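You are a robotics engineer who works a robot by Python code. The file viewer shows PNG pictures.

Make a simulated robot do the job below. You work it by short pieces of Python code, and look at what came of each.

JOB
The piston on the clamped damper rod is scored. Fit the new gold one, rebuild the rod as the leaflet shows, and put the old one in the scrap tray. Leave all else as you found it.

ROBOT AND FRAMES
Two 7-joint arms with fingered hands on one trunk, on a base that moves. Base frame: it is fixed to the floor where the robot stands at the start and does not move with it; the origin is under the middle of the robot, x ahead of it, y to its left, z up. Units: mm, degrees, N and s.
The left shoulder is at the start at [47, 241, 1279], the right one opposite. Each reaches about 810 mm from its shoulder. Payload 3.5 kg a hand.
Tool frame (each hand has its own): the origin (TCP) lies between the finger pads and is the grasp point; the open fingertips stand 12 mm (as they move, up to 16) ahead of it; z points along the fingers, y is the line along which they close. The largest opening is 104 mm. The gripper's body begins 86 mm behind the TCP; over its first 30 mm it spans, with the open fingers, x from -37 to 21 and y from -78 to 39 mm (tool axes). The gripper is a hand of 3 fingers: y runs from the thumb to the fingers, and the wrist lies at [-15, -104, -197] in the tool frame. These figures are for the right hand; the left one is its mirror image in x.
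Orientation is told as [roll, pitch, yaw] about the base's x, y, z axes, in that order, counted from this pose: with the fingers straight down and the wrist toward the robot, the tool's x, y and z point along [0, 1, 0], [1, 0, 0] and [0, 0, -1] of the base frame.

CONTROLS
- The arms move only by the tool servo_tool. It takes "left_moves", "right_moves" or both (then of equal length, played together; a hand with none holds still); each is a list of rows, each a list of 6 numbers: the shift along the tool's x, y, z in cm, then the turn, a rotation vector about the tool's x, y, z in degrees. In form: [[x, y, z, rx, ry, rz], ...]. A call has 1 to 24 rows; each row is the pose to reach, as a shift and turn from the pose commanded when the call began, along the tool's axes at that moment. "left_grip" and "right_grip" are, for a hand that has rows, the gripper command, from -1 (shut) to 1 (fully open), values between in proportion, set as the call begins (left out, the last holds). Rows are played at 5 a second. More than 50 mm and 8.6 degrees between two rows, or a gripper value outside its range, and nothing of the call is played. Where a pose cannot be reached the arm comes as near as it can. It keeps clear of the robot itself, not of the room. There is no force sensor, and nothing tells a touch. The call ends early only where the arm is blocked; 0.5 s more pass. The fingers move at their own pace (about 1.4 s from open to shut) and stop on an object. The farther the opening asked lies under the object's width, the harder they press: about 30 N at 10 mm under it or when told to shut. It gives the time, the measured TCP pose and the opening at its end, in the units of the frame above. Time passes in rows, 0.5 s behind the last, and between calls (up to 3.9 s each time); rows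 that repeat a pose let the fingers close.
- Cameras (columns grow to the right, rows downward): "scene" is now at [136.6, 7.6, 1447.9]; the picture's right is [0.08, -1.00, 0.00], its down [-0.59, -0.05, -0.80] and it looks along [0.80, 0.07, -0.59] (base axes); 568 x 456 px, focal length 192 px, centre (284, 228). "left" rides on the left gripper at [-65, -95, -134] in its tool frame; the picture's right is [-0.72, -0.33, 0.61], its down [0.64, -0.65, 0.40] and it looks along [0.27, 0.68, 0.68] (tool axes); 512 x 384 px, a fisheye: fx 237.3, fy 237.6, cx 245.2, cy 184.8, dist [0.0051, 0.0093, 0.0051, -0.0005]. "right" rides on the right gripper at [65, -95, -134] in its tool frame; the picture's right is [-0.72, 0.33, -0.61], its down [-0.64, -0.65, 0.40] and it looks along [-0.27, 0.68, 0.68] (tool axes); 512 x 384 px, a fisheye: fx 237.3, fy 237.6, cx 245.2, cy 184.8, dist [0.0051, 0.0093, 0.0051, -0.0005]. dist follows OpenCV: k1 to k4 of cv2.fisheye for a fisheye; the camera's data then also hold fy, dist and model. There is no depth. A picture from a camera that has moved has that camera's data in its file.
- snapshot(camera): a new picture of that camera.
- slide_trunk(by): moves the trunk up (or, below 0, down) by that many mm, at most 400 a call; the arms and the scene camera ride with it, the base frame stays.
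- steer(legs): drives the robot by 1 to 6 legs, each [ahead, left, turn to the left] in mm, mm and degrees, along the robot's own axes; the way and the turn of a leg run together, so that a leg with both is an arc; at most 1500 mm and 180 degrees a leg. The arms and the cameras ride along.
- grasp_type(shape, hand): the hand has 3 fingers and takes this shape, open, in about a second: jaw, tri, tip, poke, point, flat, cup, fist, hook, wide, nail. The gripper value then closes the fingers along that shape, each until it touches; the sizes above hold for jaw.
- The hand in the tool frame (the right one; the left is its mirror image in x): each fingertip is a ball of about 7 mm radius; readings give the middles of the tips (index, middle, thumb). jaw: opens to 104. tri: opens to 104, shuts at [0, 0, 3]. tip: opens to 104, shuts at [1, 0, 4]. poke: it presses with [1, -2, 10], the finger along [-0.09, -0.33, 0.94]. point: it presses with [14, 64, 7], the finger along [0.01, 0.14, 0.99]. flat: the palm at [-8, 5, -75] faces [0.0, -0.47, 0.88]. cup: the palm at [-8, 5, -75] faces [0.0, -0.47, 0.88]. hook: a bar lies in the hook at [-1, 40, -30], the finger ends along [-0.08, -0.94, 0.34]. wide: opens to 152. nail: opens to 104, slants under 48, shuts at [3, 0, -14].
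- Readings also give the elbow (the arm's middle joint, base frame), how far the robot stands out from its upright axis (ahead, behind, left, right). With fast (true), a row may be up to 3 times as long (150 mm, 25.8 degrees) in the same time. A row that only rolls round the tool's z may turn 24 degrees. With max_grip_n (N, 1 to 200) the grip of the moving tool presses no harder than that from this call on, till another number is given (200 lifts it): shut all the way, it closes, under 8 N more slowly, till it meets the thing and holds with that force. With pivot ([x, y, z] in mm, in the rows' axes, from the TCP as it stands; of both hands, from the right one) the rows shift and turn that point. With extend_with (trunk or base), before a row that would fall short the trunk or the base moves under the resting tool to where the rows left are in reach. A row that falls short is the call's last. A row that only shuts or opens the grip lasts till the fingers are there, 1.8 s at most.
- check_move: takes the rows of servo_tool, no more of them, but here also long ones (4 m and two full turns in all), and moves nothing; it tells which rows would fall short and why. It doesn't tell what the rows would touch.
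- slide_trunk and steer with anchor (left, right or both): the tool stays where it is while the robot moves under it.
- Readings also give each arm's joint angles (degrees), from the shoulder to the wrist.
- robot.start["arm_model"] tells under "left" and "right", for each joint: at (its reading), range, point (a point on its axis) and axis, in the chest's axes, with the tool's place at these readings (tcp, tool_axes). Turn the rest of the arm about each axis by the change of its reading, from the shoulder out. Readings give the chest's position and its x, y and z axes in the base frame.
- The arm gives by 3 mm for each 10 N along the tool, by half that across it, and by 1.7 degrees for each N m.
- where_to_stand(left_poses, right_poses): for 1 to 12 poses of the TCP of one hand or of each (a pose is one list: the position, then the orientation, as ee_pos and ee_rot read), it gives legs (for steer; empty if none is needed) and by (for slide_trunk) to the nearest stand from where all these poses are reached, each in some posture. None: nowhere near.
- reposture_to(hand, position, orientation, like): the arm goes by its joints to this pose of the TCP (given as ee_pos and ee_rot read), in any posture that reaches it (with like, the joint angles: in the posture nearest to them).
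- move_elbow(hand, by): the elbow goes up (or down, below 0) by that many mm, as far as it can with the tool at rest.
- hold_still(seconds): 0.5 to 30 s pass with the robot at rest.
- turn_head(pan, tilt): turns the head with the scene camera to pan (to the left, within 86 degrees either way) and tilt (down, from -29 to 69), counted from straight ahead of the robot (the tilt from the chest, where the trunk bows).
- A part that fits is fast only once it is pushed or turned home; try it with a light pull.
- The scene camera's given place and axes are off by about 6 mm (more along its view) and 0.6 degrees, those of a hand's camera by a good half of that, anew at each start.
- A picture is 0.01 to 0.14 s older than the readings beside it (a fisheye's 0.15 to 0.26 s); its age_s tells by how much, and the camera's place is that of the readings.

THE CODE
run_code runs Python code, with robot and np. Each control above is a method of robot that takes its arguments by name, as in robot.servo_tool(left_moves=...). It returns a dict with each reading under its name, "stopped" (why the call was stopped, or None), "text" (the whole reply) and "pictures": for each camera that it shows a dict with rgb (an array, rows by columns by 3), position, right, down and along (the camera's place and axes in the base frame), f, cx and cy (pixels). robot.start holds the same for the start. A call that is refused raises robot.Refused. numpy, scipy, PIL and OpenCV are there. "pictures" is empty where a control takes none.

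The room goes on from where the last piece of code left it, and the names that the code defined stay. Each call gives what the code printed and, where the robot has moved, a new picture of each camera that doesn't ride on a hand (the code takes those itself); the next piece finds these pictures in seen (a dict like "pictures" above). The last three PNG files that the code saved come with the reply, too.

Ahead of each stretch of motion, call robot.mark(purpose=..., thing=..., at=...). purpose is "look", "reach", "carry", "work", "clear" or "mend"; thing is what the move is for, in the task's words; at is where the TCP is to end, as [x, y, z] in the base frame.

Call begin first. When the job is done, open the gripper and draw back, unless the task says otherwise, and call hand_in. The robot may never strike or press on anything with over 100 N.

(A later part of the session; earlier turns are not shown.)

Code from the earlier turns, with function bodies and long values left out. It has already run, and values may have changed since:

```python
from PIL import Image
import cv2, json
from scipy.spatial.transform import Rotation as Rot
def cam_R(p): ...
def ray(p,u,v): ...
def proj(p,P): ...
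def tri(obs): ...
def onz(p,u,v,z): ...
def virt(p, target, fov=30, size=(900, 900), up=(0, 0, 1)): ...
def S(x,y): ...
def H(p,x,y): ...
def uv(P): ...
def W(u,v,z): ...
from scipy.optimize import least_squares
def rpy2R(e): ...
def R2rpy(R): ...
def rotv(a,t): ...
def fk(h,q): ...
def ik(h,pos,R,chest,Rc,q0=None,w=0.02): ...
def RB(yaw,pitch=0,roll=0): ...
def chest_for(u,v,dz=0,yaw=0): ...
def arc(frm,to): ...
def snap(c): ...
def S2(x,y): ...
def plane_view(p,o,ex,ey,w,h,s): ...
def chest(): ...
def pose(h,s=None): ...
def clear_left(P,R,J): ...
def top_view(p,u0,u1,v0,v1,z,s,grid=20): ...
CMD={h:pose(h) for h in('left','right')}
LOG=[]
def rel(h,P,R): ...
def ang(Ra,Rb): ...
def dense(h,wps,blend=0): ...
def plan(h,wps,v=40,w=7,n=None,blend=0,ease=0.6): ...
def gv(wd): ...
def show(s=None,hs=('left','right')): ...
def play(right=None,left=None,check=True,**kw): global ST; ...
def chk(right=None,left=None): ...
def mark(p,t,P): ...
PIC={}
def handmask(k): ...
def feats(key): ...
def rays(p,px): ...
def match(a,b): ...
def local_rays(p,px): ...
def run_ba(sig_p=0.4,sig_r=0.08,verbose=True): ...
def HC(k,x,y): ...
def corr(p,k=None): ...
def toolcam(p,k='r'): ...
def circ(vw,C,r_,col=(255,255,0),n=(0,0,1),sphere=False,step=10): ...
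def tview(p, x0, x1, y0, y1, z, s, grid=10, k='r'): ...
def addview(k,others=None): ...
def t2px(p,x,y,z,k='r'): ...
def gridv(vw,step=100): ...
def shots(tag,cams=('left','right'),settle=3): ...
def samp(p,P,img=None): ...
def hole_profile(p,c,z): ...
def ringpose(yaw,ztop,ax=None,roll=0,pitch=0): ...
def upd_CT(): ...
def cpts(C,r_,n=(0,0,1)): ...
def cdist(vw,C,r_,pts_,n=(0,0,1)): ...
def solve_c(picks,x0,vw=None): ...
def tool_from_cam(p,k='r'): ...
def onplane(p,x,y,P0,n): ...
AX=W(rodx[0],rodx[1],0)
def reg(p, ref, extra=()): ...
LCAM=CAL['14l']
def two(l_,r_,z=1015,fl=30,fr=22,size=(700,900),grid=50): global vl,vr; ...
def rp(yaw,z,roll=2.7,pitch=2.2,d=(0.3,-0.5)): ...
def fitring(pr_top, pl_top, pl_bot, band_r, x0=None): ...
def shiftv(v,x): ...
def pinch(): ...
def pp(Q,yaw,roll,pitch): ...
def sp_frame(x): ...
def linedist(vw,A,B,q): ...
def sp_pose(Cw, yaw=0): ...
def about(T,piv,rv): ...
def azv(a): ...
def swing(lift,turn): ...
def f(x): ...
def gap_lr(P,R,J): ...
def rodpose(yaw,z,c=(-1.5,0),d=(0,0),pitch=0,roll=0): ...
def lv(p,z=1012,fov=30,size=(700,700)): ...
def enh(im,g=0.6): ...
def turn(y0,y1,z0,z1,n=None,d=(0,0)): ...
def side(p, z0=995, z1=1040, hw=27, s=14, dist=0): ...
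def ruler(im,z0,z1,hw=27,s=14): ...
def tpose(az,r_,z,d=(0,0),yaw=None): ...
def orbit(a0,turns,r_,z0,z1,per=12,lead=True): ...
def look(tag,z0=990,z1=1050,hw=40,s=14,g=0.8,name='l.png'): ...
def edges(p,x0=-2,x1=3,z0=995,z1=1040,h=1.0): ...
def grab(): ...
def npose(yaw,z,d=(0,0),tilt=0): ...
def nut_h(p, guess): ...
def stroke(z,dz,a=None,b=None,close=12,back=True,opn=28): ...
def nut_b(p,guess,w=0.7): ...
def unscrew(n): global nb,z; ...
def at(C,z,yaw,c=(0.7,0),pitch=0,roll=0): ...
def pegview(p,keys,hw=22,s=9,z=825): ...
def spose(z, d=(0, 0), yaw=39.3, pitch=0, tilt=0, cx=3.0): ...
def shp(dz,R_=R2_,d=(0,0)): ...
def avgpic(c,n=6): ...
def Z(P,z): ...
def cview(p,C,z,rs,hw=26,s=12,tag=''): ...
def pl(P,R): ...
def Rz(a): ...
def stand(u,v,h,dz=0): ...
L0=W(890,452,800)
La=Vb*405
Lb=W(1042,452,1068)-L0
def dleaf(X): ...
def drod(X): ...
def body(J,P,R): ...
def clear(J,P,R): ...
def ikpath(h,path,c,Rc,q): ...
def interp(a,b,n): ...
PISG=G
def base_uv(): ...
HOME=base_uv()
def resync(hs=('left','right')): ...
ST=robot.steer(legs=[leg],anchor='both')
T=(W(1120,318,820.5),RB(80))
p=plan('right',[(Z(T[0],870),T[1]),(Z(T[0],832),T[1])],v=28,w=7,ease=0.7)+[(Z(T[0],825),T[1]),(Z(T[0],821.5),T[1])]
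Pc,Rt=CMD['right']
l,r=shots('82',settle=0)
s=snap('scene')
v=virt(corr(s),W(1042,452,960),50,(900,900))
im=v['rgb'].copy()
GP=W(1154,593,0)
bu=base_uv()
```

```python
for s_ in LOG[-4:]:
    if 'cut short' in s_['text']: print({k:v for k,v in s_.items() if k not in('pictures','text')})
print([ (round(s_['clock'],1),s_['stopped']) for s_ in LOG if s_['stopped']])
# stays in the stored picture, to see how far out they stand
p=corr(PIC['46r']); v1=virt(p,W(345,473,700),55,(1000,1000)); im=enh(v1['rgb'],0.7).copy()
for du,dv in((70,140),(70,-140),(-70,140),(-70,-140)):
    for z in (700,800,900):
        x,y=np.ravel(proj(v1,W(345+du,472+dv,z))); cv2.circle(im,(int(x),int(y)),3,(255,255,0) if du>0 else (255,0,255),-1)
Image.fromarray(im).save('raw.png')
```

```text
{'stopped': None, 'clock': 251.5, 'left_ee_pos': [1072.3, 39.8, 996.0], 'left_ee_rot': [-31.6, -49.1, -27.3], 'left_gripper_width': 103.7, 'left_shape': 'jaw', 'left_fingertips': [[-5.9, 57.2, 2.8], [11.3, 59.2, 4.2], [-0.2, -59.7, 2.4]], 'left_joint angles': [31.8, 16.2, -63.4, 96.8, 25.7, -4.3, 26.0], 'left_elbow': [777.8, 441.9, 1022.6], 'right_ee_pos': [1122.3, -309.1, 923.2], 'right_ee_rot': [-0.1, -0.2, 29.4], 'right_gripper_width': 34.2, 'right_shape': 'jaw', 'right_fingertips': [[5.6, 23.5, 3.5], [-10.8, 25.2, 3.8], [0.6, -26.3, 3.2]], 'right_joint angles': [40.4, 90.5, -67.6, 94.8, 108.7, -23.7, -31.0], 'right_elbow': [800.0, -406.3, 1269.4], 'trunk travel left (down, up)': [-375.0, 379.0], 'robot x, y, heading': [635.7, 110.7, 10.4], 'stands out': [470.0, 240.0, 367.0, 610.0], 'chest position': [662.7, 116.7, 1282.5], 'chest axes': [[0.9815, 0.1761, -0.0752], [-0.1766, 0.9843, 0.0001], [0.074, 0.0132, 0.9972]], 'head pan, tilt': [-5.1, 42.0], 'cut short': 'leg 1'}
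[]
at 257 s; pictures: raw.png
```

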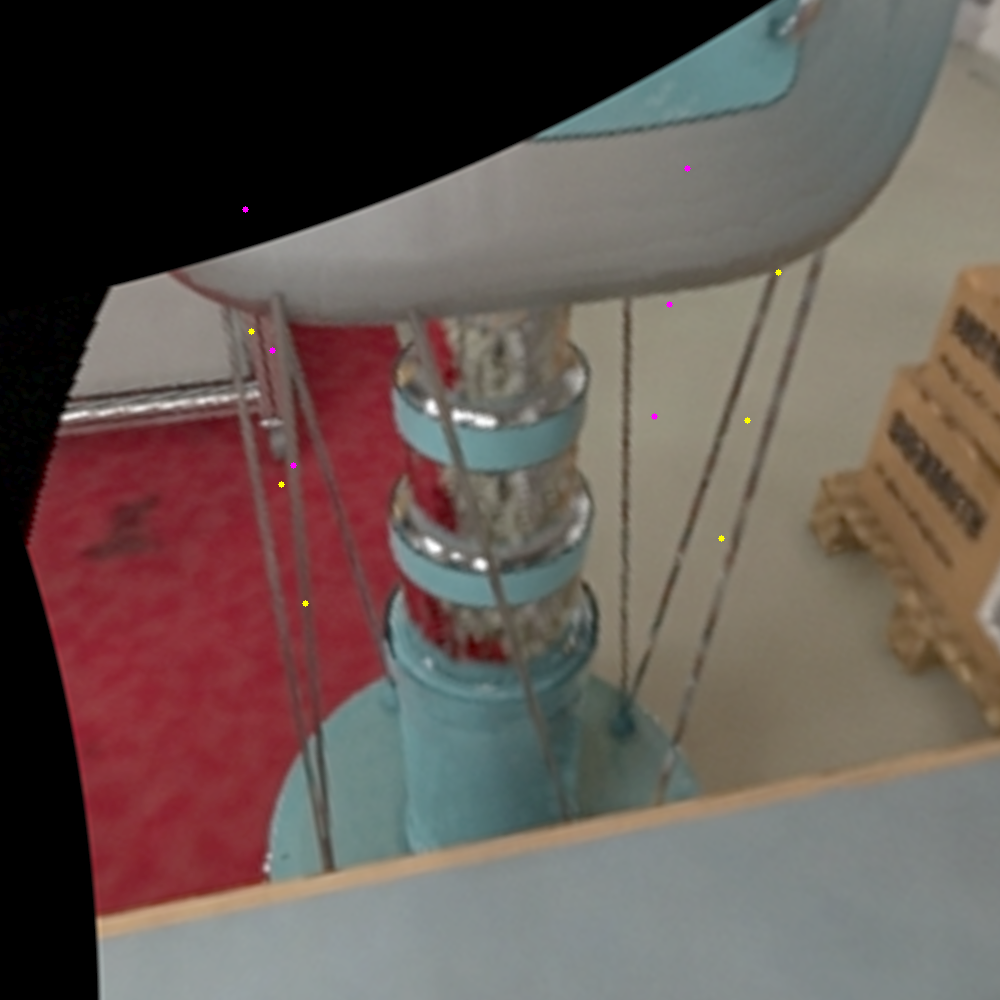

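```python
H2=(W(1158,500,862),RB(94))
p=plan('right',[H2],v=30,ease=0.8); chk(right=p)
o=ikpath('right',p,*chest(),ST['right_joint angles']); qs=o[-1][0]; print(qs.round(),o[-1][1],clear(o[-1][2],*H2).round())
ql=np.array(ST['left_joint angles']); NS=(498,425,66)
for t in (0.25,0.5,0.75,1):
    c,Rc=stand(*(np.array(bu)+(np.array(NS)-bu)*t))
    qs,e,J=ik('right',*H2,c,Rc,qs); ql,el,Jl=ik('left',*CMD['left'],c,Rc,ql); print(qs.round(),round(e,1),uv(J[3]).round(),clear(J,*H2).round(),ql.round())
path=interp(H2,(Z(GP,850),RB(96)),3)+[(Z(GP,816),RB(96))]
for (q,e,J),p_ in list(zip(ikpath('right',path,c,Rc,qs),path)): print(uv(p_[0]).round(),q.round(),round(e,1),uv(J[3]).round(),clear(J,*p_).round())
```

```text
every row is in reach
right fingertips at the last pose, as now bent (base frame): [[1263.0, -114.0, 858.0], [1279.0, -122.0, 858.0], [1236.0, -184.0, 859.0]]
[ 60.  43. -68.  44. 112. -54. -73.] 0.001879278690357391 [174.  76.  94. 106. 131. 142.  66.]
[ 54.  56. -67.  56. 116. -49. -70.] 0.0 [ 976.  237. 1165.] [187.  82.  94. 106. 131. 142.  66.] [ 40.  11. -72.  90.  29.  -1.  29.]
[ 46.  68. -65.  64. 123. -44. -71.] 0.0 [ 990.  233. 1184.] [195.  86.  94. 106. 131. 142.  66.] [ 46.   6. -80.  84.  31.   3.  31.]
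[ 36.  79. -64.  70. 136. -38. -77.] 0.0 [1004.  242. 1212.] [199.  88.  94. 106. 131. 142.  66.] [ 51.  -0. -87.  78.  32.   7.  35.]
[ 27.  88. -69.  74. 160. -32. -94.] 0.0 [1019.  269. 1249.] [197.  89.  94. 106. 131. 142.  66.] [ 55.  -7. -94.  72.  33.  11.  40.]
[1157.  531.  858.] [ 32.  84. -69.  72. 150. -32. -85.] 0.0 [1021.  282. 1232.] [180.  72.  88. 105. 131. 143.  52.]
[1155.  562.  854.] [ 37.  80. -70.  70. 142. -33. -79.] 0.0 [1022.  298. 1217.] [157.  57.  87. 106. 132. 144.  48.]
[1154.  593.  850.] [ 42.  75. -71.  67. 136. -35. -74.] 0.0 [1023.  319. 1203.] [132.  44.  88. 107. 132. 146.  50.]
[1154.  593.  816.] [ 39.  70. -69.  59. 139. -35. -80.] 0.0 [1018.  333. 1178.] [106.  27.  96. 124. 149. 162.  67.]
at 257 s; pictures: scene
```

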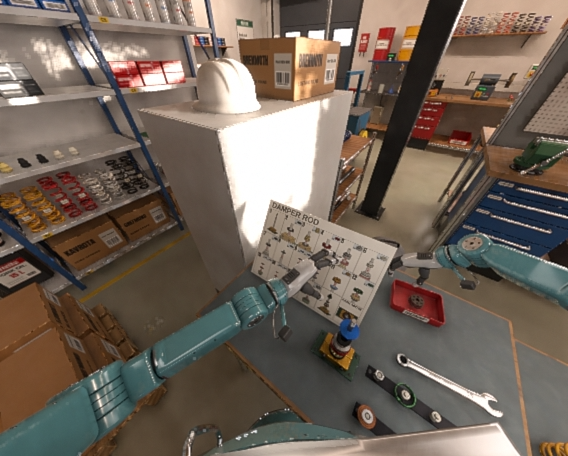

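```python
H2=(W(1157,515,860),RB(94))
mark('reach','new gold piston',Z(GP,816))
p=plan('right',[H2],v=30,ease=0.8); chk(right=p)
play(right=p,right_grip=gv(64)); show(hs=['right']); print(uv(np.array(ST['right_elbow'])))
if not ST['stopped'] and np.linalg.norm(pose('right')[0]-H2[0])<6:
    leg=arc(base_uv(),(499,425,66)); print(leg)
    ST=robot.steer(legs=[leg],anchor='both'); LOG.append(ST)
    print(ST.get('cut short'),base_uv()); show(); print(uv(np.array(ST['right_elbow'])),uv(np.array(ST['left_elbow'])))
```

```text
every row is in reach
right fingertips at the last pose, as now bent (base frame): [[1270.0, -101.0, 856.0], [1285.0, -109.0, 856.0], [1242.0, -171.0, 857.0]]
right uvz [1157.8  515.2  860.3] rpy [-0.4  0.  94. ] err [0.8 0.2 0.3] 0.4deg w 64.7 q [60, 41, -66, 44, 109, -54, -71]
t 258.7 stopped None chest [ 514.   434.2 1282.6]
[ 959.7  265.8 1153.4]
[10.896359745520197, 1.5013702483276274, 25.4]
None (np.float64(498.0286425867071), np.float64(426.1588332573219), 65.8)
left uvz [907.2 575.1 996.1] rpy [-31.5 -49.4   3.1] err [-0.8  0.1 -1.9] 0.7deg w 103.7 q [53, -6, -93, 73, 33, 10, 37]
right uvz [1157.7  515.7  860.6] rpy [-0.4 -0.1 93.9] err [0.7 0.7 0.6] 0.4deg w 64.7 q [17, 87, -56, 75, 154, -31, -89]
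t 263.1 stopped None chest [ 509.6  452.1 1283. ]
[1017.6  271.9 1243.6] [ 444.1  744.8 1085.4]
at 263 s; pictures: scene
```

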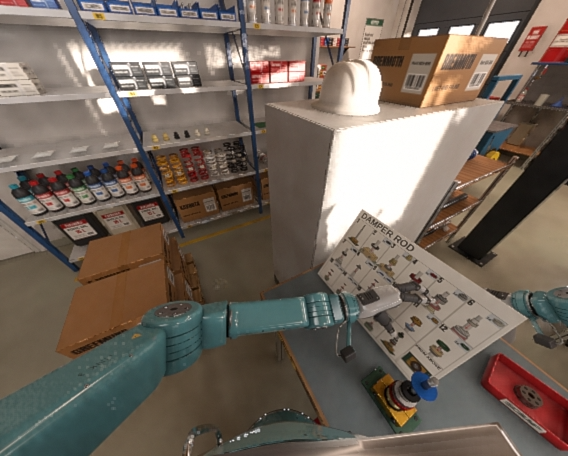

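```python
l,r=shots('83',settle=0); s=snap('scene'); s['cam']='s'; s['st']=ST; PIC['83s']=s
Image.fromarray(cv2.resize(enh(r['rgb'],0.8),None,fx=2,fy=2,interpolation=cv2.INTER_CUBIC)).save('raw.png')
Image.fromarray(np.hstack([cview(corr(r),GP,818.3,[20.5,6.3],hw=40,s=8),cview(corr(r),GP,800.5,[23.3],hw=40,s=8)])).save('g.png'); print(uv(corr(r)['position']),uv(tool_from_cam(r)[0]))
v=virt(corr(s),W(1042,420,1050),45,(900,900)); im=v['rgb'].copy()
for X in (W(1042,452,1068),W(890,452,800)):
    x,y=np.ravel(proj(v,X)); cv2.drawMarker(im,(int(x),int(y)),(255,0,0),0,14,1)
Image.fromarray(im).save('s.png')
path=interp(CMD['right'],(Z(GP,850),RB(98)),3)+[(Z(GP,832),RB(98)),(Z(GP,816),RB(98))]
for (q,e,J),p_ in list(zip(ikpath('right',path,*chest(),ST['right_joint angles']),path)): print(uv(p_[0]).round(),q.round(),round(e,1),uv(J[3]).round(),clear(J,*p_).round())
```

```text
[1098.3  414.6  996.4] [1155.1  513.5  859.9]
[1156.  541.  857.] [ 23.  82. -56.  72. 144. -33. -82.] 0.0 [1021.  284. 1224.] [172.  67.  88. 106. 131. 143.  50.]
[1155.  567.  853.] [ 29.  78. -58.  69. 136. -36. -77.] 0.0 [1022.  299. 1208.] [151.  55.  89. 107. 131. 145.  50.]
[1154.  593.  850.] [ 34.  74. -59.  66. 130. -38. -73.] 0.0 [1022.  317. 1194.] [128.  43.  91. 109. 131. 147.  53.]
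[1154.  593.  832.] [ 33.  71. -59.  62. 131. -38. -76.] 0.0 [1019.  324. 1181.] [114.  34.  95. 118. 140. 156.  62.]
[1154.  593.  816.] [ 32.  68. -58.  58. 132. -38. -79.] 0.0 [1016.  331. 1169.] [102.  27. 100. 126. 148. 164.  70.]
at 263 s; pictures: raw.png, g.png, s.png
```

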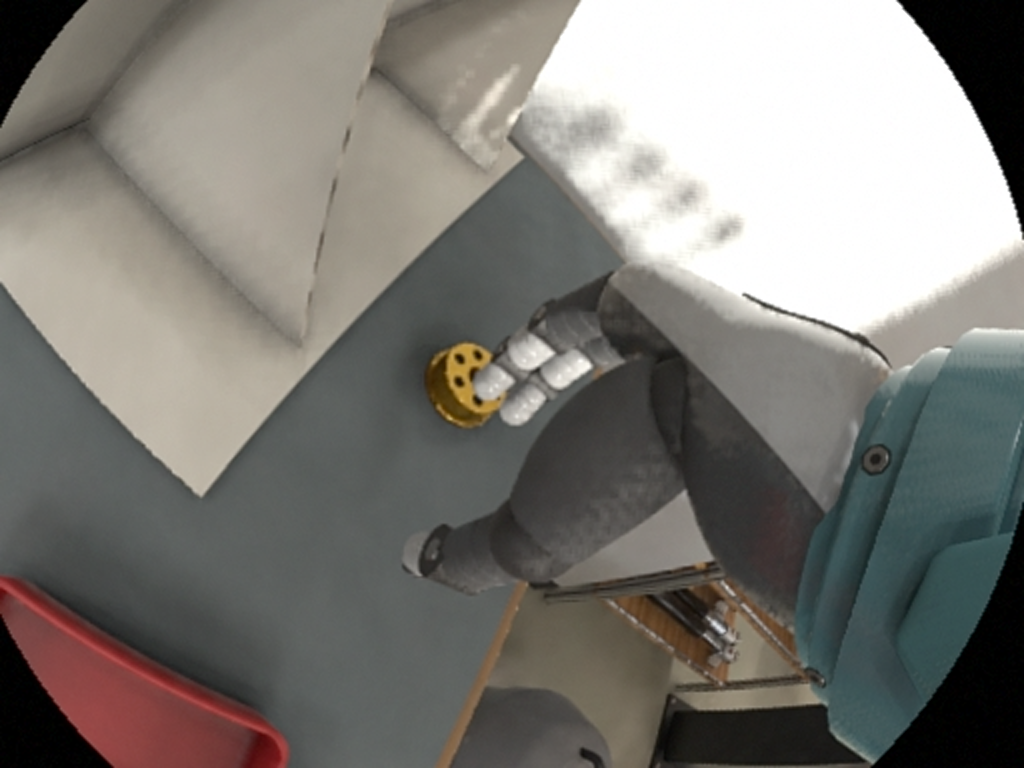

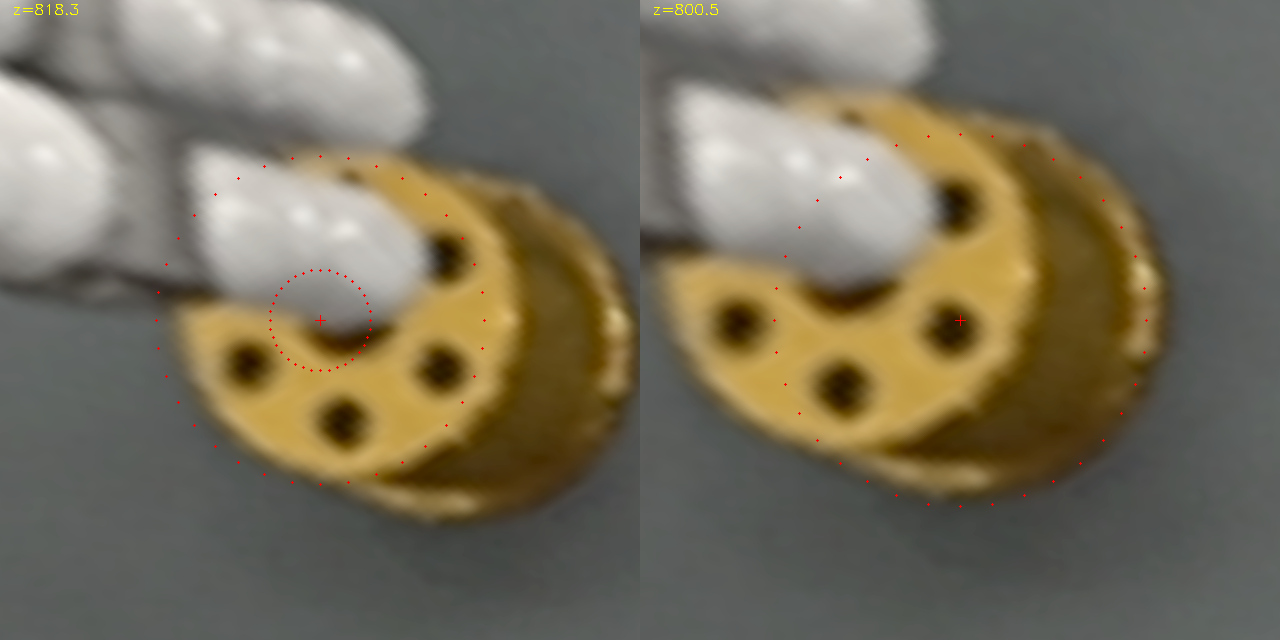

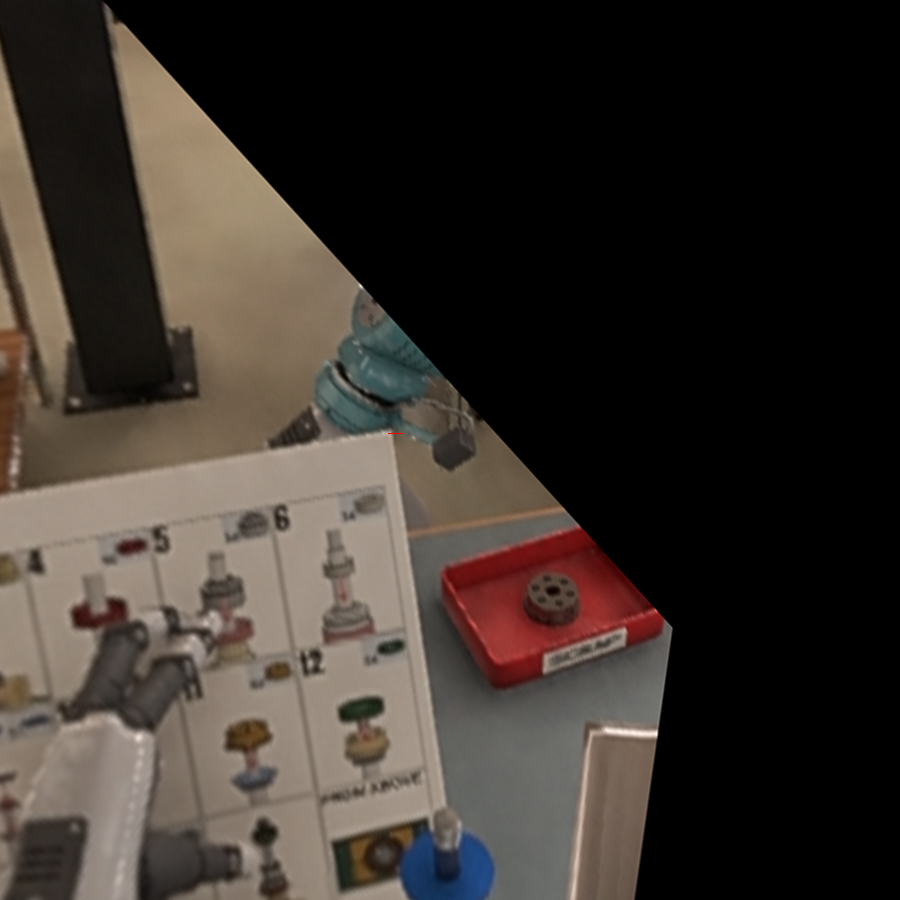

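```python
GP=W(1155.2,590,0); Rg=RB(100)
Gp=W(1153.8,591.6,816.8)
mark('reach','new gold piston',Gp)
p=plan('right',[(Z(Gp,850),Rg),(Z(Gp,838),Rg)],v=20,blend=10,ease=0.8); chk(right=p)
play(right=p); show(hs=['right'])
q,e,J=ik('right',*pose('right'),*chest(),ST['right_joint angles']); print(uv(np.array(ST['right_elbow'])),clear(J,*pose('right')).round())
q,e,J=ik('right',Gp,Rg,*chest(),q); cl=clear(J,Gp,Rg); print(cl.round())
if cl.min()>20 and not ST['stopped']:
    play(right=plan('right',[(Gp,Rg)],n=4,ease=0.8)); show(hs=['right']); print(uv(np.array(ST['right_elbow'])))
```

```text
every row is in reach
right fingertips at the last pose, as now bent (base frame): [[1303.0, -30.0, 836.0], [1319.0, -36.0, 836.0], [1282.0, -106.0, 837.0]]
right uvz [1153.5  594.3  839.9] rpy [  0.   -0.1 100. ] err [-0.3  2.7  1.9] 0.1deg w 64.7 q [32, 71, -55, 63, 129, -41, -76]
t 265.0 stopped None chest [ 509.6  452.1 1283. ]
[1021.3  323.1 1179.2] [116.  37.  96. 116. 134. 154.  62.]
[ 99.  27. 103. 127. 146. 165.  73.]
right uvz [1154.1  592.8  818.3] rpy [  0.   -0.1 100. ] err [0.3 1.2 1.5] 0.1deg w 64.7 q [31, 68, -54, 58, 130, -41, -80]
t 266.1 stopped None chest [ 509.7  452.3 1283. ]
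[1013.   330.8 1164.9]
at 266 s; pictures: scene
```

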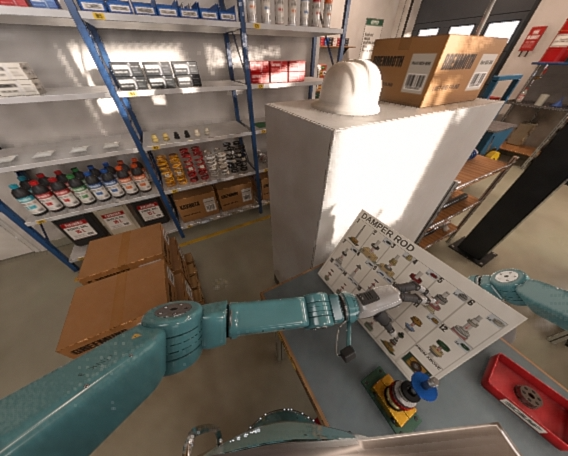

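```python
l,r=shots('84',settle=0)
Image.fromarray(enh(tview(r,-40,40,-45,45,-2,10,5),0.8)).save('r.png'); print(uv(tool_from_cam(r)[0]))
```

```text
[1152.3  592.7  816.7]
at 266 s; pictures: r.png
```

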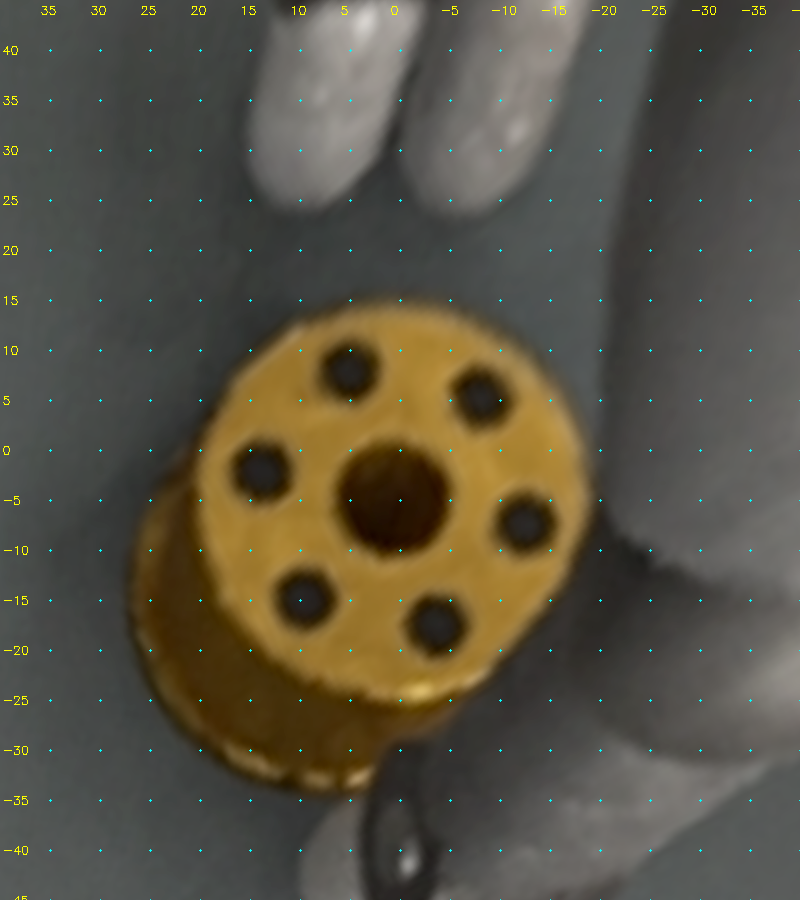

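```python
def ports(p,guess,z=-2,dark=True):
    s=10; im=plane_view(toolcam(p,'r'),np.array([40,45,z],float),np.array([-1.,0,0]),np.array([0,-1.,0]),80,90,s).astype(float).sum(2)
    out=[]
    for gx,gy in guess:
        for _ in range(3):
            X,Y=np.meshgrid(40-np.arange(im.shape[1])/s,45-np.arange(im.shape[0])/s); rr=np.hypot(X-gx,Y-gy)
            bg=np.median(im[(rr>3.6)&(rr<4.6)]); fg=np.median(im[rr<1.2]); w=np.clip((bg-im)/(bg-fg),0,1)*(rr<4.3); w[w<0.25]=0
            gx,gy=(w*X).sum()/w.sum(),(w*Y).sum()/w.sum()
        out.append((gx,gy))
    out=np.array(out); A=np.c_[2*out,np.ones(len(out))]; c=np.linalg.lstsq(A,(out**2).sum(1),rcond=None)[0]
    return c[:2],np.sqrt(c[2]+c[0]**2+c[1]**2),out
np.set_printoptions(precision=2)
print(ports(PIC['79r'],[(5,11),(-9,13.5),(9.3,-2.2),(0,-12.5)])[:2])
print(ports(PIC['78r'],[(5.5,10),(9.8,-3),(0.5,-13.5),(-12.7,-10.5)])[:2])
print(ports(avgpic('right',3),[(5,8),(-8,5.3),(13.8,-2),(9.5,-15),(-3.7,-17.5),(-12.5,-7.2)])[:2])
np.set_printoptions(precision=1)
```

```text
(array([-4.39,  0.39]), np.float64(14.145332990127805))
(array([-3.91, -0.34]), np.float64(13.817643982142942))
(array([ 0.68, -4.81]), np.float64(13.419285685177831))
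at 266 s; pictures: none, as the robot has not moved
```

```python
Pc,Rg=CMD['right']; G=(Pc+Rg@np.array([3.2,-3.2,1.3]),Rg)
mark('reach','new gold piston',G[0])
play(right=plan('right',[G],n=2))
play(right=[G]*3,right_grip=gv(33),max_grip_n=12)
print(ST['right_gripper_width'],ST['right_fingertips']); show(hs=['right'])
if 31<ST['right_gripper_width']<39:
    U=(W(1157,515,862),RB(94))
    mark('carry','new gold piston',U[0])
    play(right=plan('right',[(Z(G[0],848),Rg),U],v=20,blend=14,ease=0.8)); show(hs=['right']); print(ST['right_fingertips'])
```

```text
34.3 [[6.5, 22.5, 4.6], [-11.1, 23.8, 3.4], [0.1, -27.5, 3.0]]
right uvz [1152.3  589.7  817.6] rpy [  0.   -0.1 100. ] err [1.1 1.8 2.1] 0.1deg w 34.3 q [30, 68, -54, 59, 130, -40, -80]
t 268.8 stopped None chest [ 509.8  452.2 1283. ]
right uvz [1157.7  515.1  862.3] rpy [-0.5 -0.3 94.2] err [0.7 0.1 0.3] 0.6deg w 35.3 q [12, 86, -50, 75, 154, -31, -89]
t 270.9 stopped None chest [ 509.9  452.3 1283. ]
[[4.7, 22.1, 3.8], [-11.1, 23.8, 3.4], [0.1, -27.5, 3.0]]
at 271 s; pictures: scene
```

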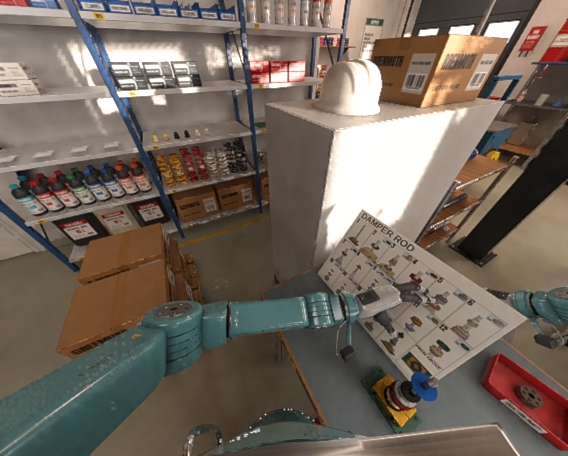

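```python
l,r=shots('85',settle=0)
Image.fromarray(enh(tview(r,-40,40,-45,45,-2,10,5),0.8)).save('r.png'); print(uv(tool_from_cam(r)[0]))
Image.fromarray(cv2.resize(enh(r['rgb'],0.8),None,fx=2,fy=2,interpolation=cv2.INTER_CUBIC)).save('raw.png')
```

```text
[1153.4  514.2  860.2]
at 271 s; pictures: r.png, raw.png
```

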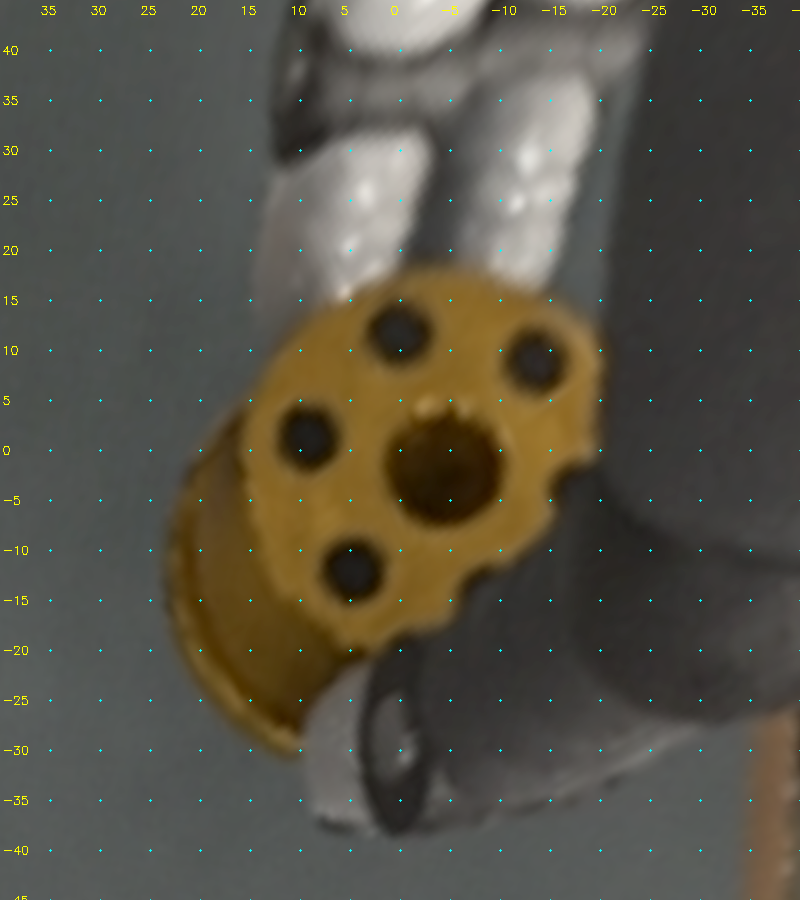

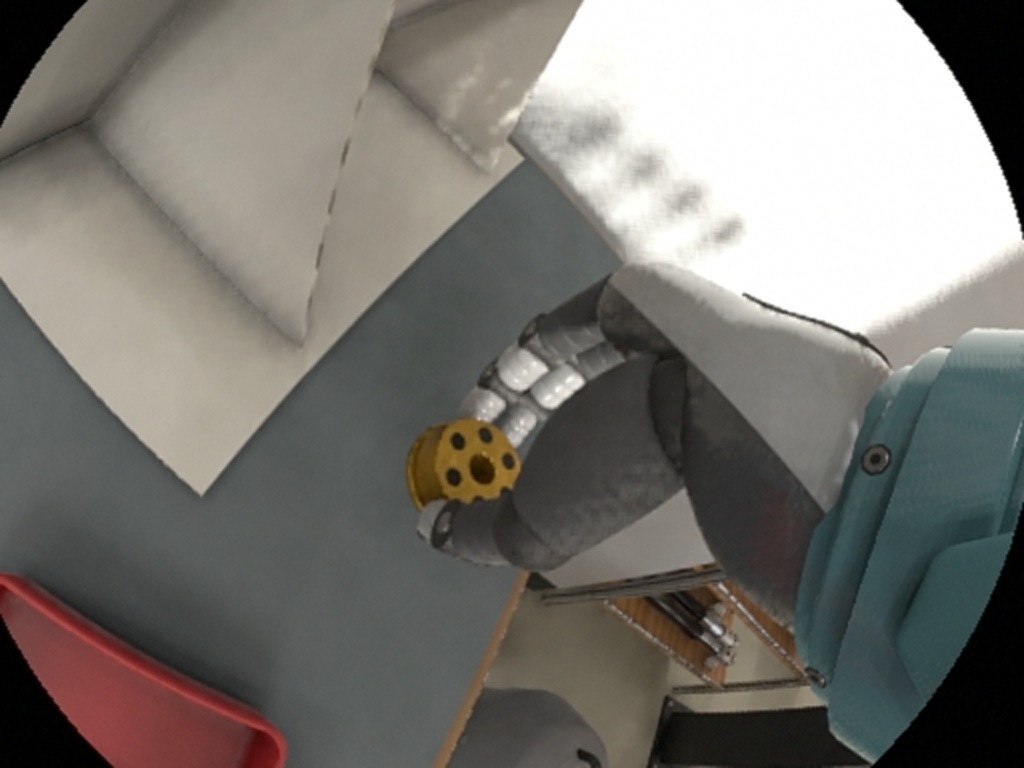

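```python
mark('carry','new gold piston',CMD['right'][0])
leg=arc(base_uv(),(494,422,41)); print(leg)
ST=robot.steer(legs=[leg],anchor='both'); LOG.append(ST)
print(ST.get('cut short'),base_uv()); show()
if ST.get('cut short') is None and not ST['stopped']:
    mark('carry','new gold piston',W(915,115,862))
    leg=arc(base_uv(),HOME); print(leg)
    ST=robot.steer(legs=[leg],anchor='left'); LOG.append(ST)
    print(ST.get('cut short'),base_uv()); show()
```

```text
[-5.785521460461967, 0.7656855869402747, -24.900000000000006]
None (np.float64(491.2923347479166), np.float64(420.0398336086008), 40.9)
left uvz [906.  576.5 996. ] rpy [-31.4 -49.1   3.1] err [-2.   1.5 -2. ] 0.7deg w 103.7 q [31, 15, -64, 96, 25, -5, 26]
right uvz [1156.5  519.2  862.6] rpy [-0.2 -0.3 94.1] err [-0.5  4.2  0.6] 0.4deg w 34.7 q [56, 43, -59, 46, 104, -55, -70]
t 274.9 stopped None chest [ 515.3  439.4 1283.3]
[-121.56237287973111, 101.21420809886291, -40.9]
None (np.float64(348.63680349716503), np.float64(476.08846787890076), 0.0)
left uvz [906.1 574.3 995. ] rpy [-31.5 -49.1   2.8] err [-1.9 -0.7 -3. ] 0.4deg w 103.7 q [10, 14, -20, 102, 13, -11, 23]
right uvz [908.5 110.5 862. ] rpy [-0.2 -0.2 53. ] err [-248.5 -404.5    0. ] 41.0deg w 34.5 q [56, 43, -59, 47, 104, -55, -70]
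t 281.2 stopped None chest [ 374.9  472.7 1282.7]
at 281 s; pictures: scene
```

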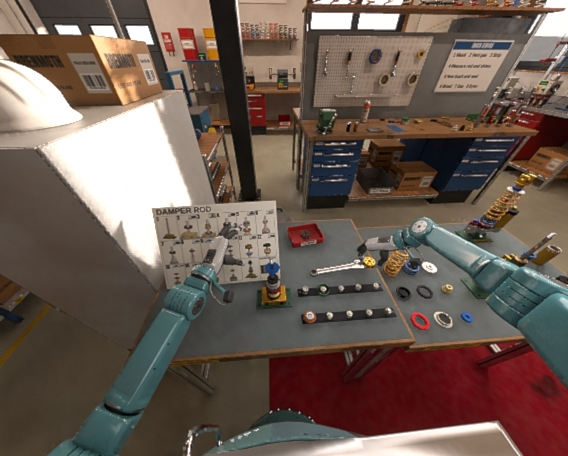

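```python
l,r=shots('86',settle=0)
print(uv(tool_from_cam(r)[0]),uv(pose('right')[0]),uv(np.array(l['position'])),uv(np.array(PIC['79l']['position'])))
Image.fromarray(enh(pegview(corr(r),[('n',2),('n',3),('f',2),('f',3)],z=819),0.8)).save('p.png')
Image.fromarray(np.hstack([cv2.resize(enh(x['rgb'],0.8),None,fx=1.6,fy=1.6,interpolation=cv2.INTER_CUBIC) for x in (l,r)])).save('raw.png')
```

```text
[906.1 110.6 860. ] [908.5 110.5 862. ] [ 731.1  580.7 1022.5] [ 732.8  582.7 1022.3]
at 281 s; pictures: p.png, raw.png
```

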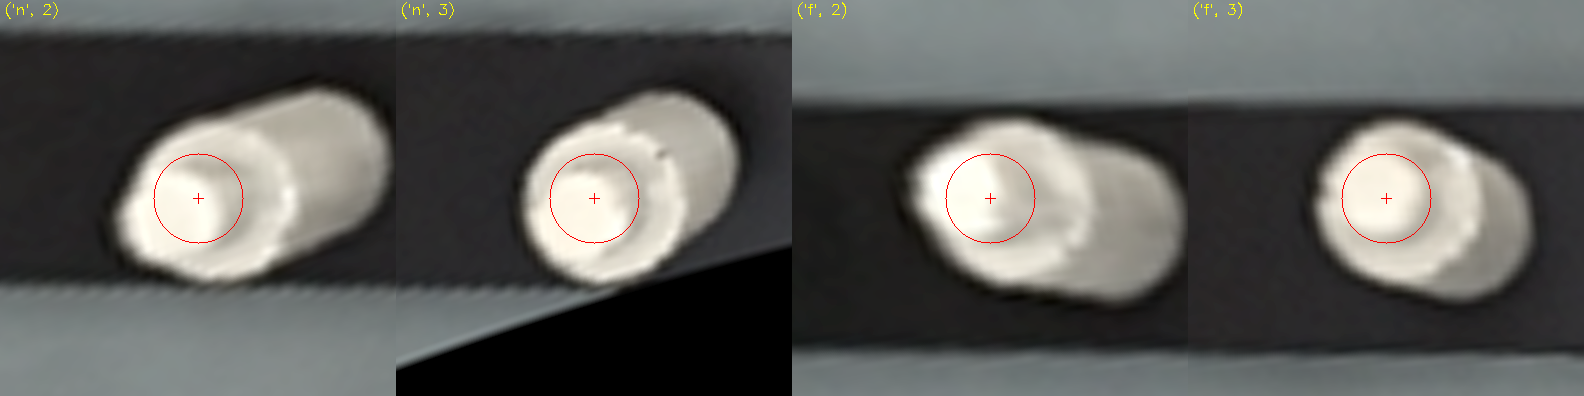

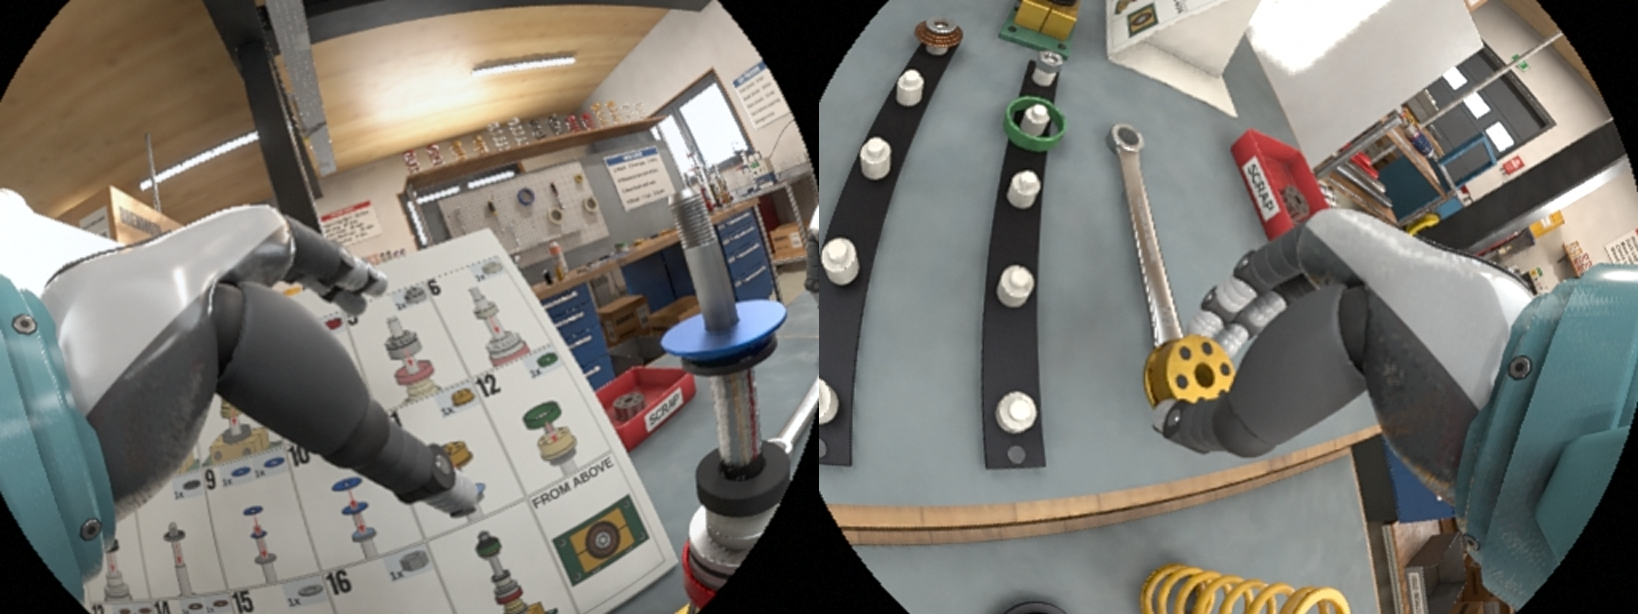

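```python
old=reg(PIC['79l'],LCAM); la=avgpic('left',4)
g0=cv2.cvtColor(old['rgb'],cv2.COLOR_RGB2GRAY); g1=cv2.cvtColor(la['rgb'],cv2.COLOR_RGB2GRAY)
pts=cv2.goodFeaturesToTrack(g0,900,0.01,5)
p1_,st_,er=cv2.calcOpticalFlowPyrLK(g0,g1,pts,None,winSize=(13,13),maxLevel=2)
pb,st2,_=cv2.calcOpticalFlowPyrLK(g1,g0,p1_,None,winSize=(13,13),maxLevel=2)
ok=(st_.ravel()==1)&(np.linalg.norm((pb-pts).reshape(-1,2),axis=1)<0.3)
A=pts.reshape(-1,2)[ok]; Bq=p1_.reshape(-1,2)[ok]
nL=np.cross(La,Lb); nL/=np.linalg.norm(nL)
X=[];Y=[];kind=[]
for a,b in zip(A,Bq):
    if np.hypot(a[0]-245,a[1]-185)>262 or np.linalg.norm(a-b)<0.15: continue
    o,d=ray(old,*a)
    t=((L0-o)@nL)/(d@nL); P=o+t*d; sa=(P-L0)@La/(La@La); sb=(P-L0)@Lb/(Lb@Lb)
    th=((AX-o)[:2]@d[:2])/(d[:2]@d[:2]); Q=o+th*d; dr=np.linalg.norm((Q-AX)[:2])
    if th>0 and dr<40:
        if 880<Q[2]<985 and dr<24: X.append(o+d*(th-5)); Y.append(b); kind.append('rod')
    elif t>0 and 0.03<sa<0.97 and 0.03<sb<0.97: X.append(P); Y.append(b); kind.append('leaf')
    elif d[2]>0.02 and a[0]<400: X.append(o+d*3000); Y.append(b); kind.append('far')
X=np.array(X);Y=np.array(Y);kind=np.array(kind)
def camx(x):
    q=dict(old); Rn=Rot.from_rotvec(x[3:],degrees=True).as_matrix()@cam_R(old); q.update(position=np.array(old['position'])+x[:3],right=Rn[:,0],down=Rn[:,1],along=Rn[:,2]); return q
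s_=least_squares(lambda x:(proj(camx(x),X)-Y).ravel(),np.zeros(6),loss='cauchy',f_scale=0.3)
e=np.linalg.norm(proj(camx(s_.x),X)-Y,axis=1)
print(uv(s_.x[:3]),s_.x[3:].round(2),{k:(int((kind==k).sum()),round(float(np.median(e[kind==k])),2)) for k in set(kind)})
LCAM_OLD=LCAM; LCAM=camx(s_.x); print(uv(LCAM['position']),uv(np.array(LCAM_OLD['position'])))
Image.fromarray(ruler(enh(side(la,965,1035,48,12),0.7),965,1035,48,12)).save('l.png')
```

```text
[-1.8 -1.1 -0.6] [-0.  -0.2  0.4] {np.str_('far'): (153, 0.32), np.str_('rod'): (41, 0.62), np.str_('leaf'): (274, 0.27)}
[ 735.9  578.7 1021. ] [ 737.7  579.7 1021.6]
at 281 s; pictures: l.png
```

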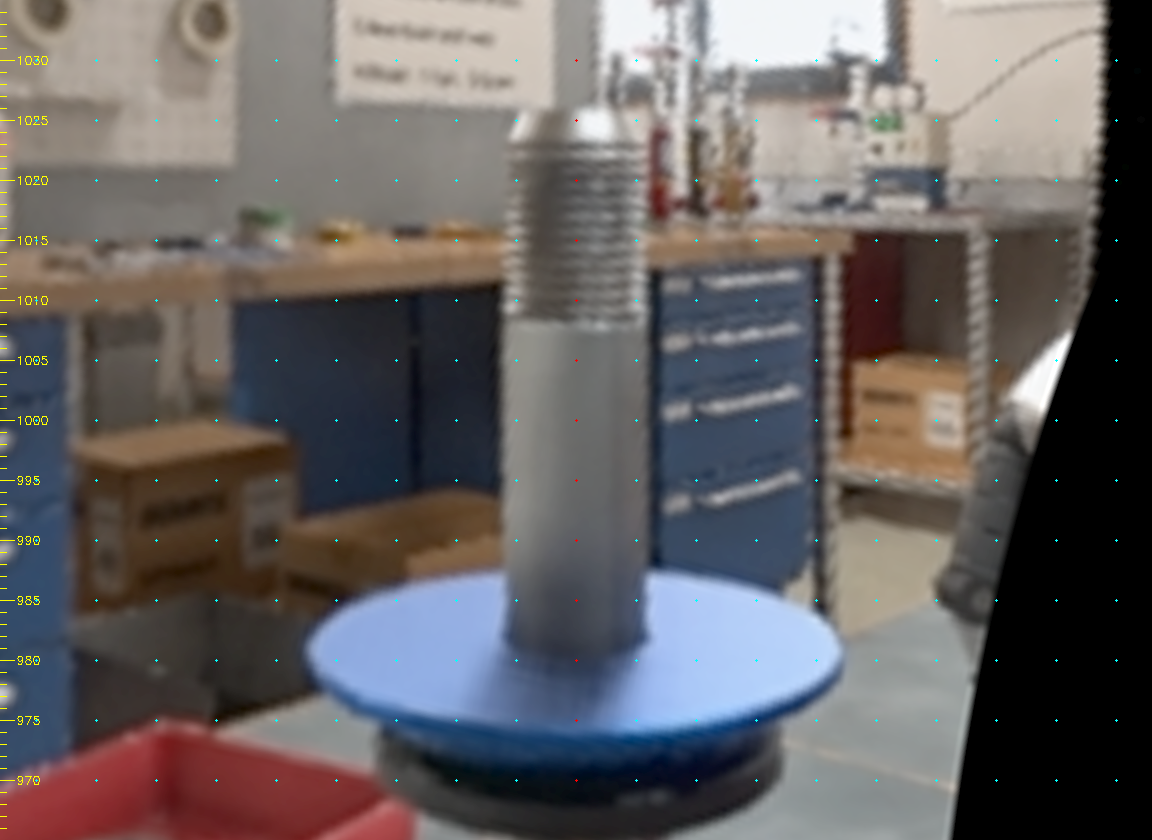

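```python
CMD['right']=(W(908,110.9,861.5),RB(53.1)); CMD['left']=pose('left')
Pt=PISG[0]+W(0,-1.0,0); Rg=PISG[1]
mark('carry','new gold piston',Z(Pt,1048))
p=plan('right',[(W(885,220,985),RB(48)),(W(835,420,1060),RB(41)),(Z(Pt,1058),Rg),(Z(Pt,1048),Rg)],v=38,blend=25,ease=0.9)
print(np.array([uv(x[0]) for x in p])); chk(right=p)
play(right=p); show(hs=['right']); print(ST['right_fingertips'])
```

```text
[[ 907.1  115.2  866.3]
 [ 905.4  123.4  875.6]
 [ 902.7  135.9  889.8]
 [ 899.5  151.3  907.3]
 [ 895.6  169.7  928.1]
 [ 891.3  190.1  951.1]
 [ 886.4  212.9  975.7]
 [ 879.4  242.4  993.4]
 [ 871.2  275.3 1005.7]
 [ 862.9  308.6 1018.2]
 [ 854.7  341.  1030.4]
 [ 847.1  371.6 1041.8]
 [ 840.   399.9 1052.4]
 [ 833.1  426.5 1058.5]
 [ 826.7  449.5 1059. ]
 [ 821.7  467.1 1057.2]
 [ 818.4  478.7 1053.8]
 [ 818.3  478.9 1048. ]]
every row is in reach
right fingertips at the last pose, as now bent (base frame): [[969.0, 11.0, 1045.0], [974.0, -5.0, 1045.0], [922.0, -2.0, 1046.0]]
right uvz [ 818.9  479.3 1048.7] rpy [-0.2 -0.2 39.3] err [0.5 0.3 0.7] 0.3deg w 34.5 q [73, 23, -72, 107, 50, -75, 40]
t 285.3 stopped None chest [ 374.5  473.1 1283.1]
[[6.0, 21.7, 4.0], [-9.9, 24.3, 3.6], [0.1, -27.5, 3.0]]
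at 285 s; pictures: scene
```

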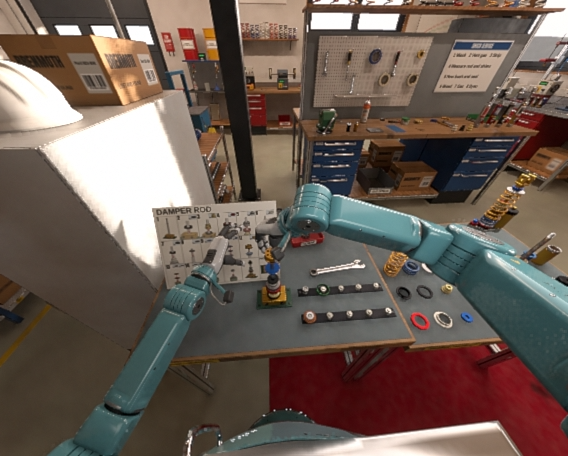

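```python
l,r=look('87',1005,1060,42,16,0.7)
ra=avgpic('right',3)
Image.fromarray(enh(tview(ra,-40,40,-50,40,-2,10,5),0.8)).save('r.png'); print(uv(tool_from_cam(r)[0]))
```

```text
[ 816.6  481.  1047. ]
at 285 s; pictures: l.png, r.png
```

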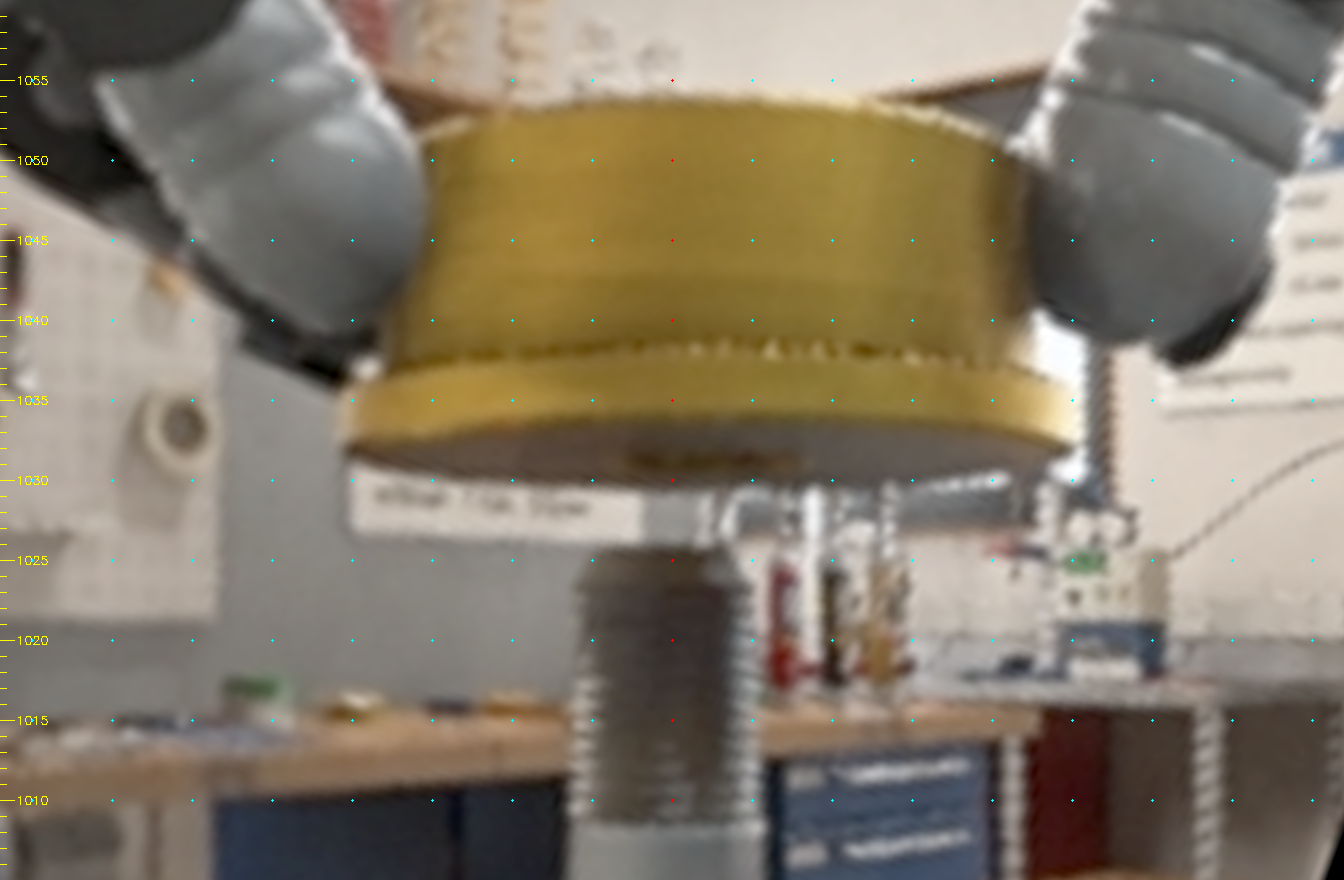

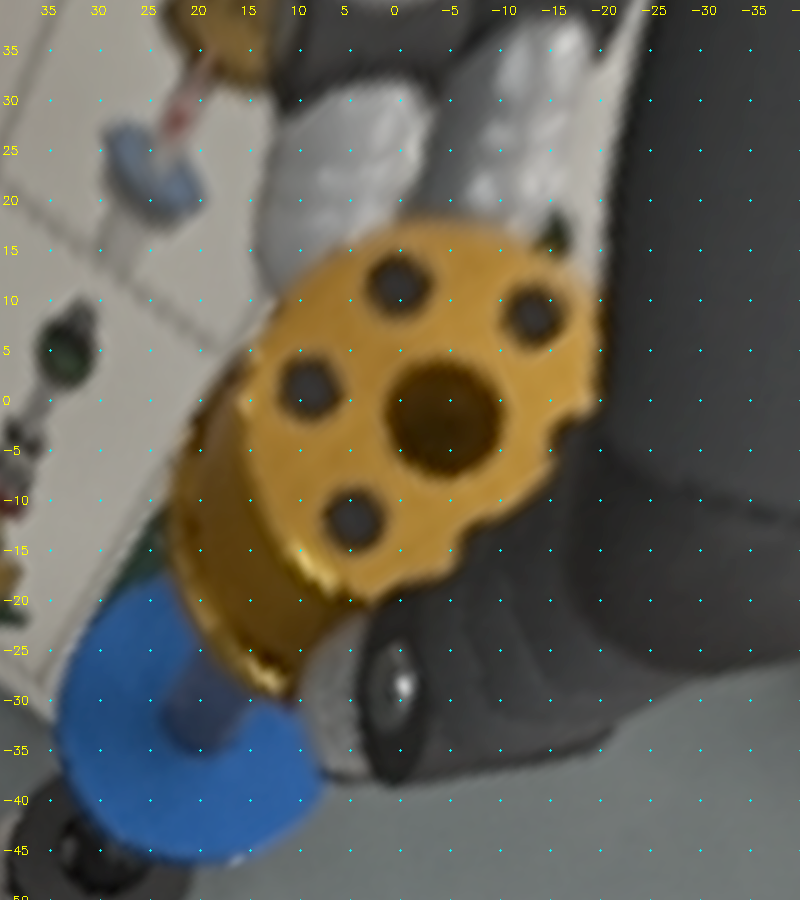

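```python
Pc,Rg=CMD['right']; P1=Pc+Rg@np.array([1.1,2.55,0])
mark('carry','new gold piston',Z(P1,997.3))
play(right=[(Z(P1,z),Rg) for z in(1047,1045,1042,1039,1035,1031)])
show(hs=['right']); print(ST['right_fingertips'])
```

```text
right uvz [ 819.8  482.4 1031.8] rpy [-0.1 -0.2 39.3] err [0.2 1.1 0.8] 0.2deg w 34.5 q [72, 23, -73, 106, 48, -73, 40]
t 286.8 stopped None chest [ 374.5  473.1 1283.1]
[[6.0, 21.7, 4.0], [-9.9, 24.3, 3.6], [0.1, -27.5, 3.0]]
at 287 s; pictures: scene
```

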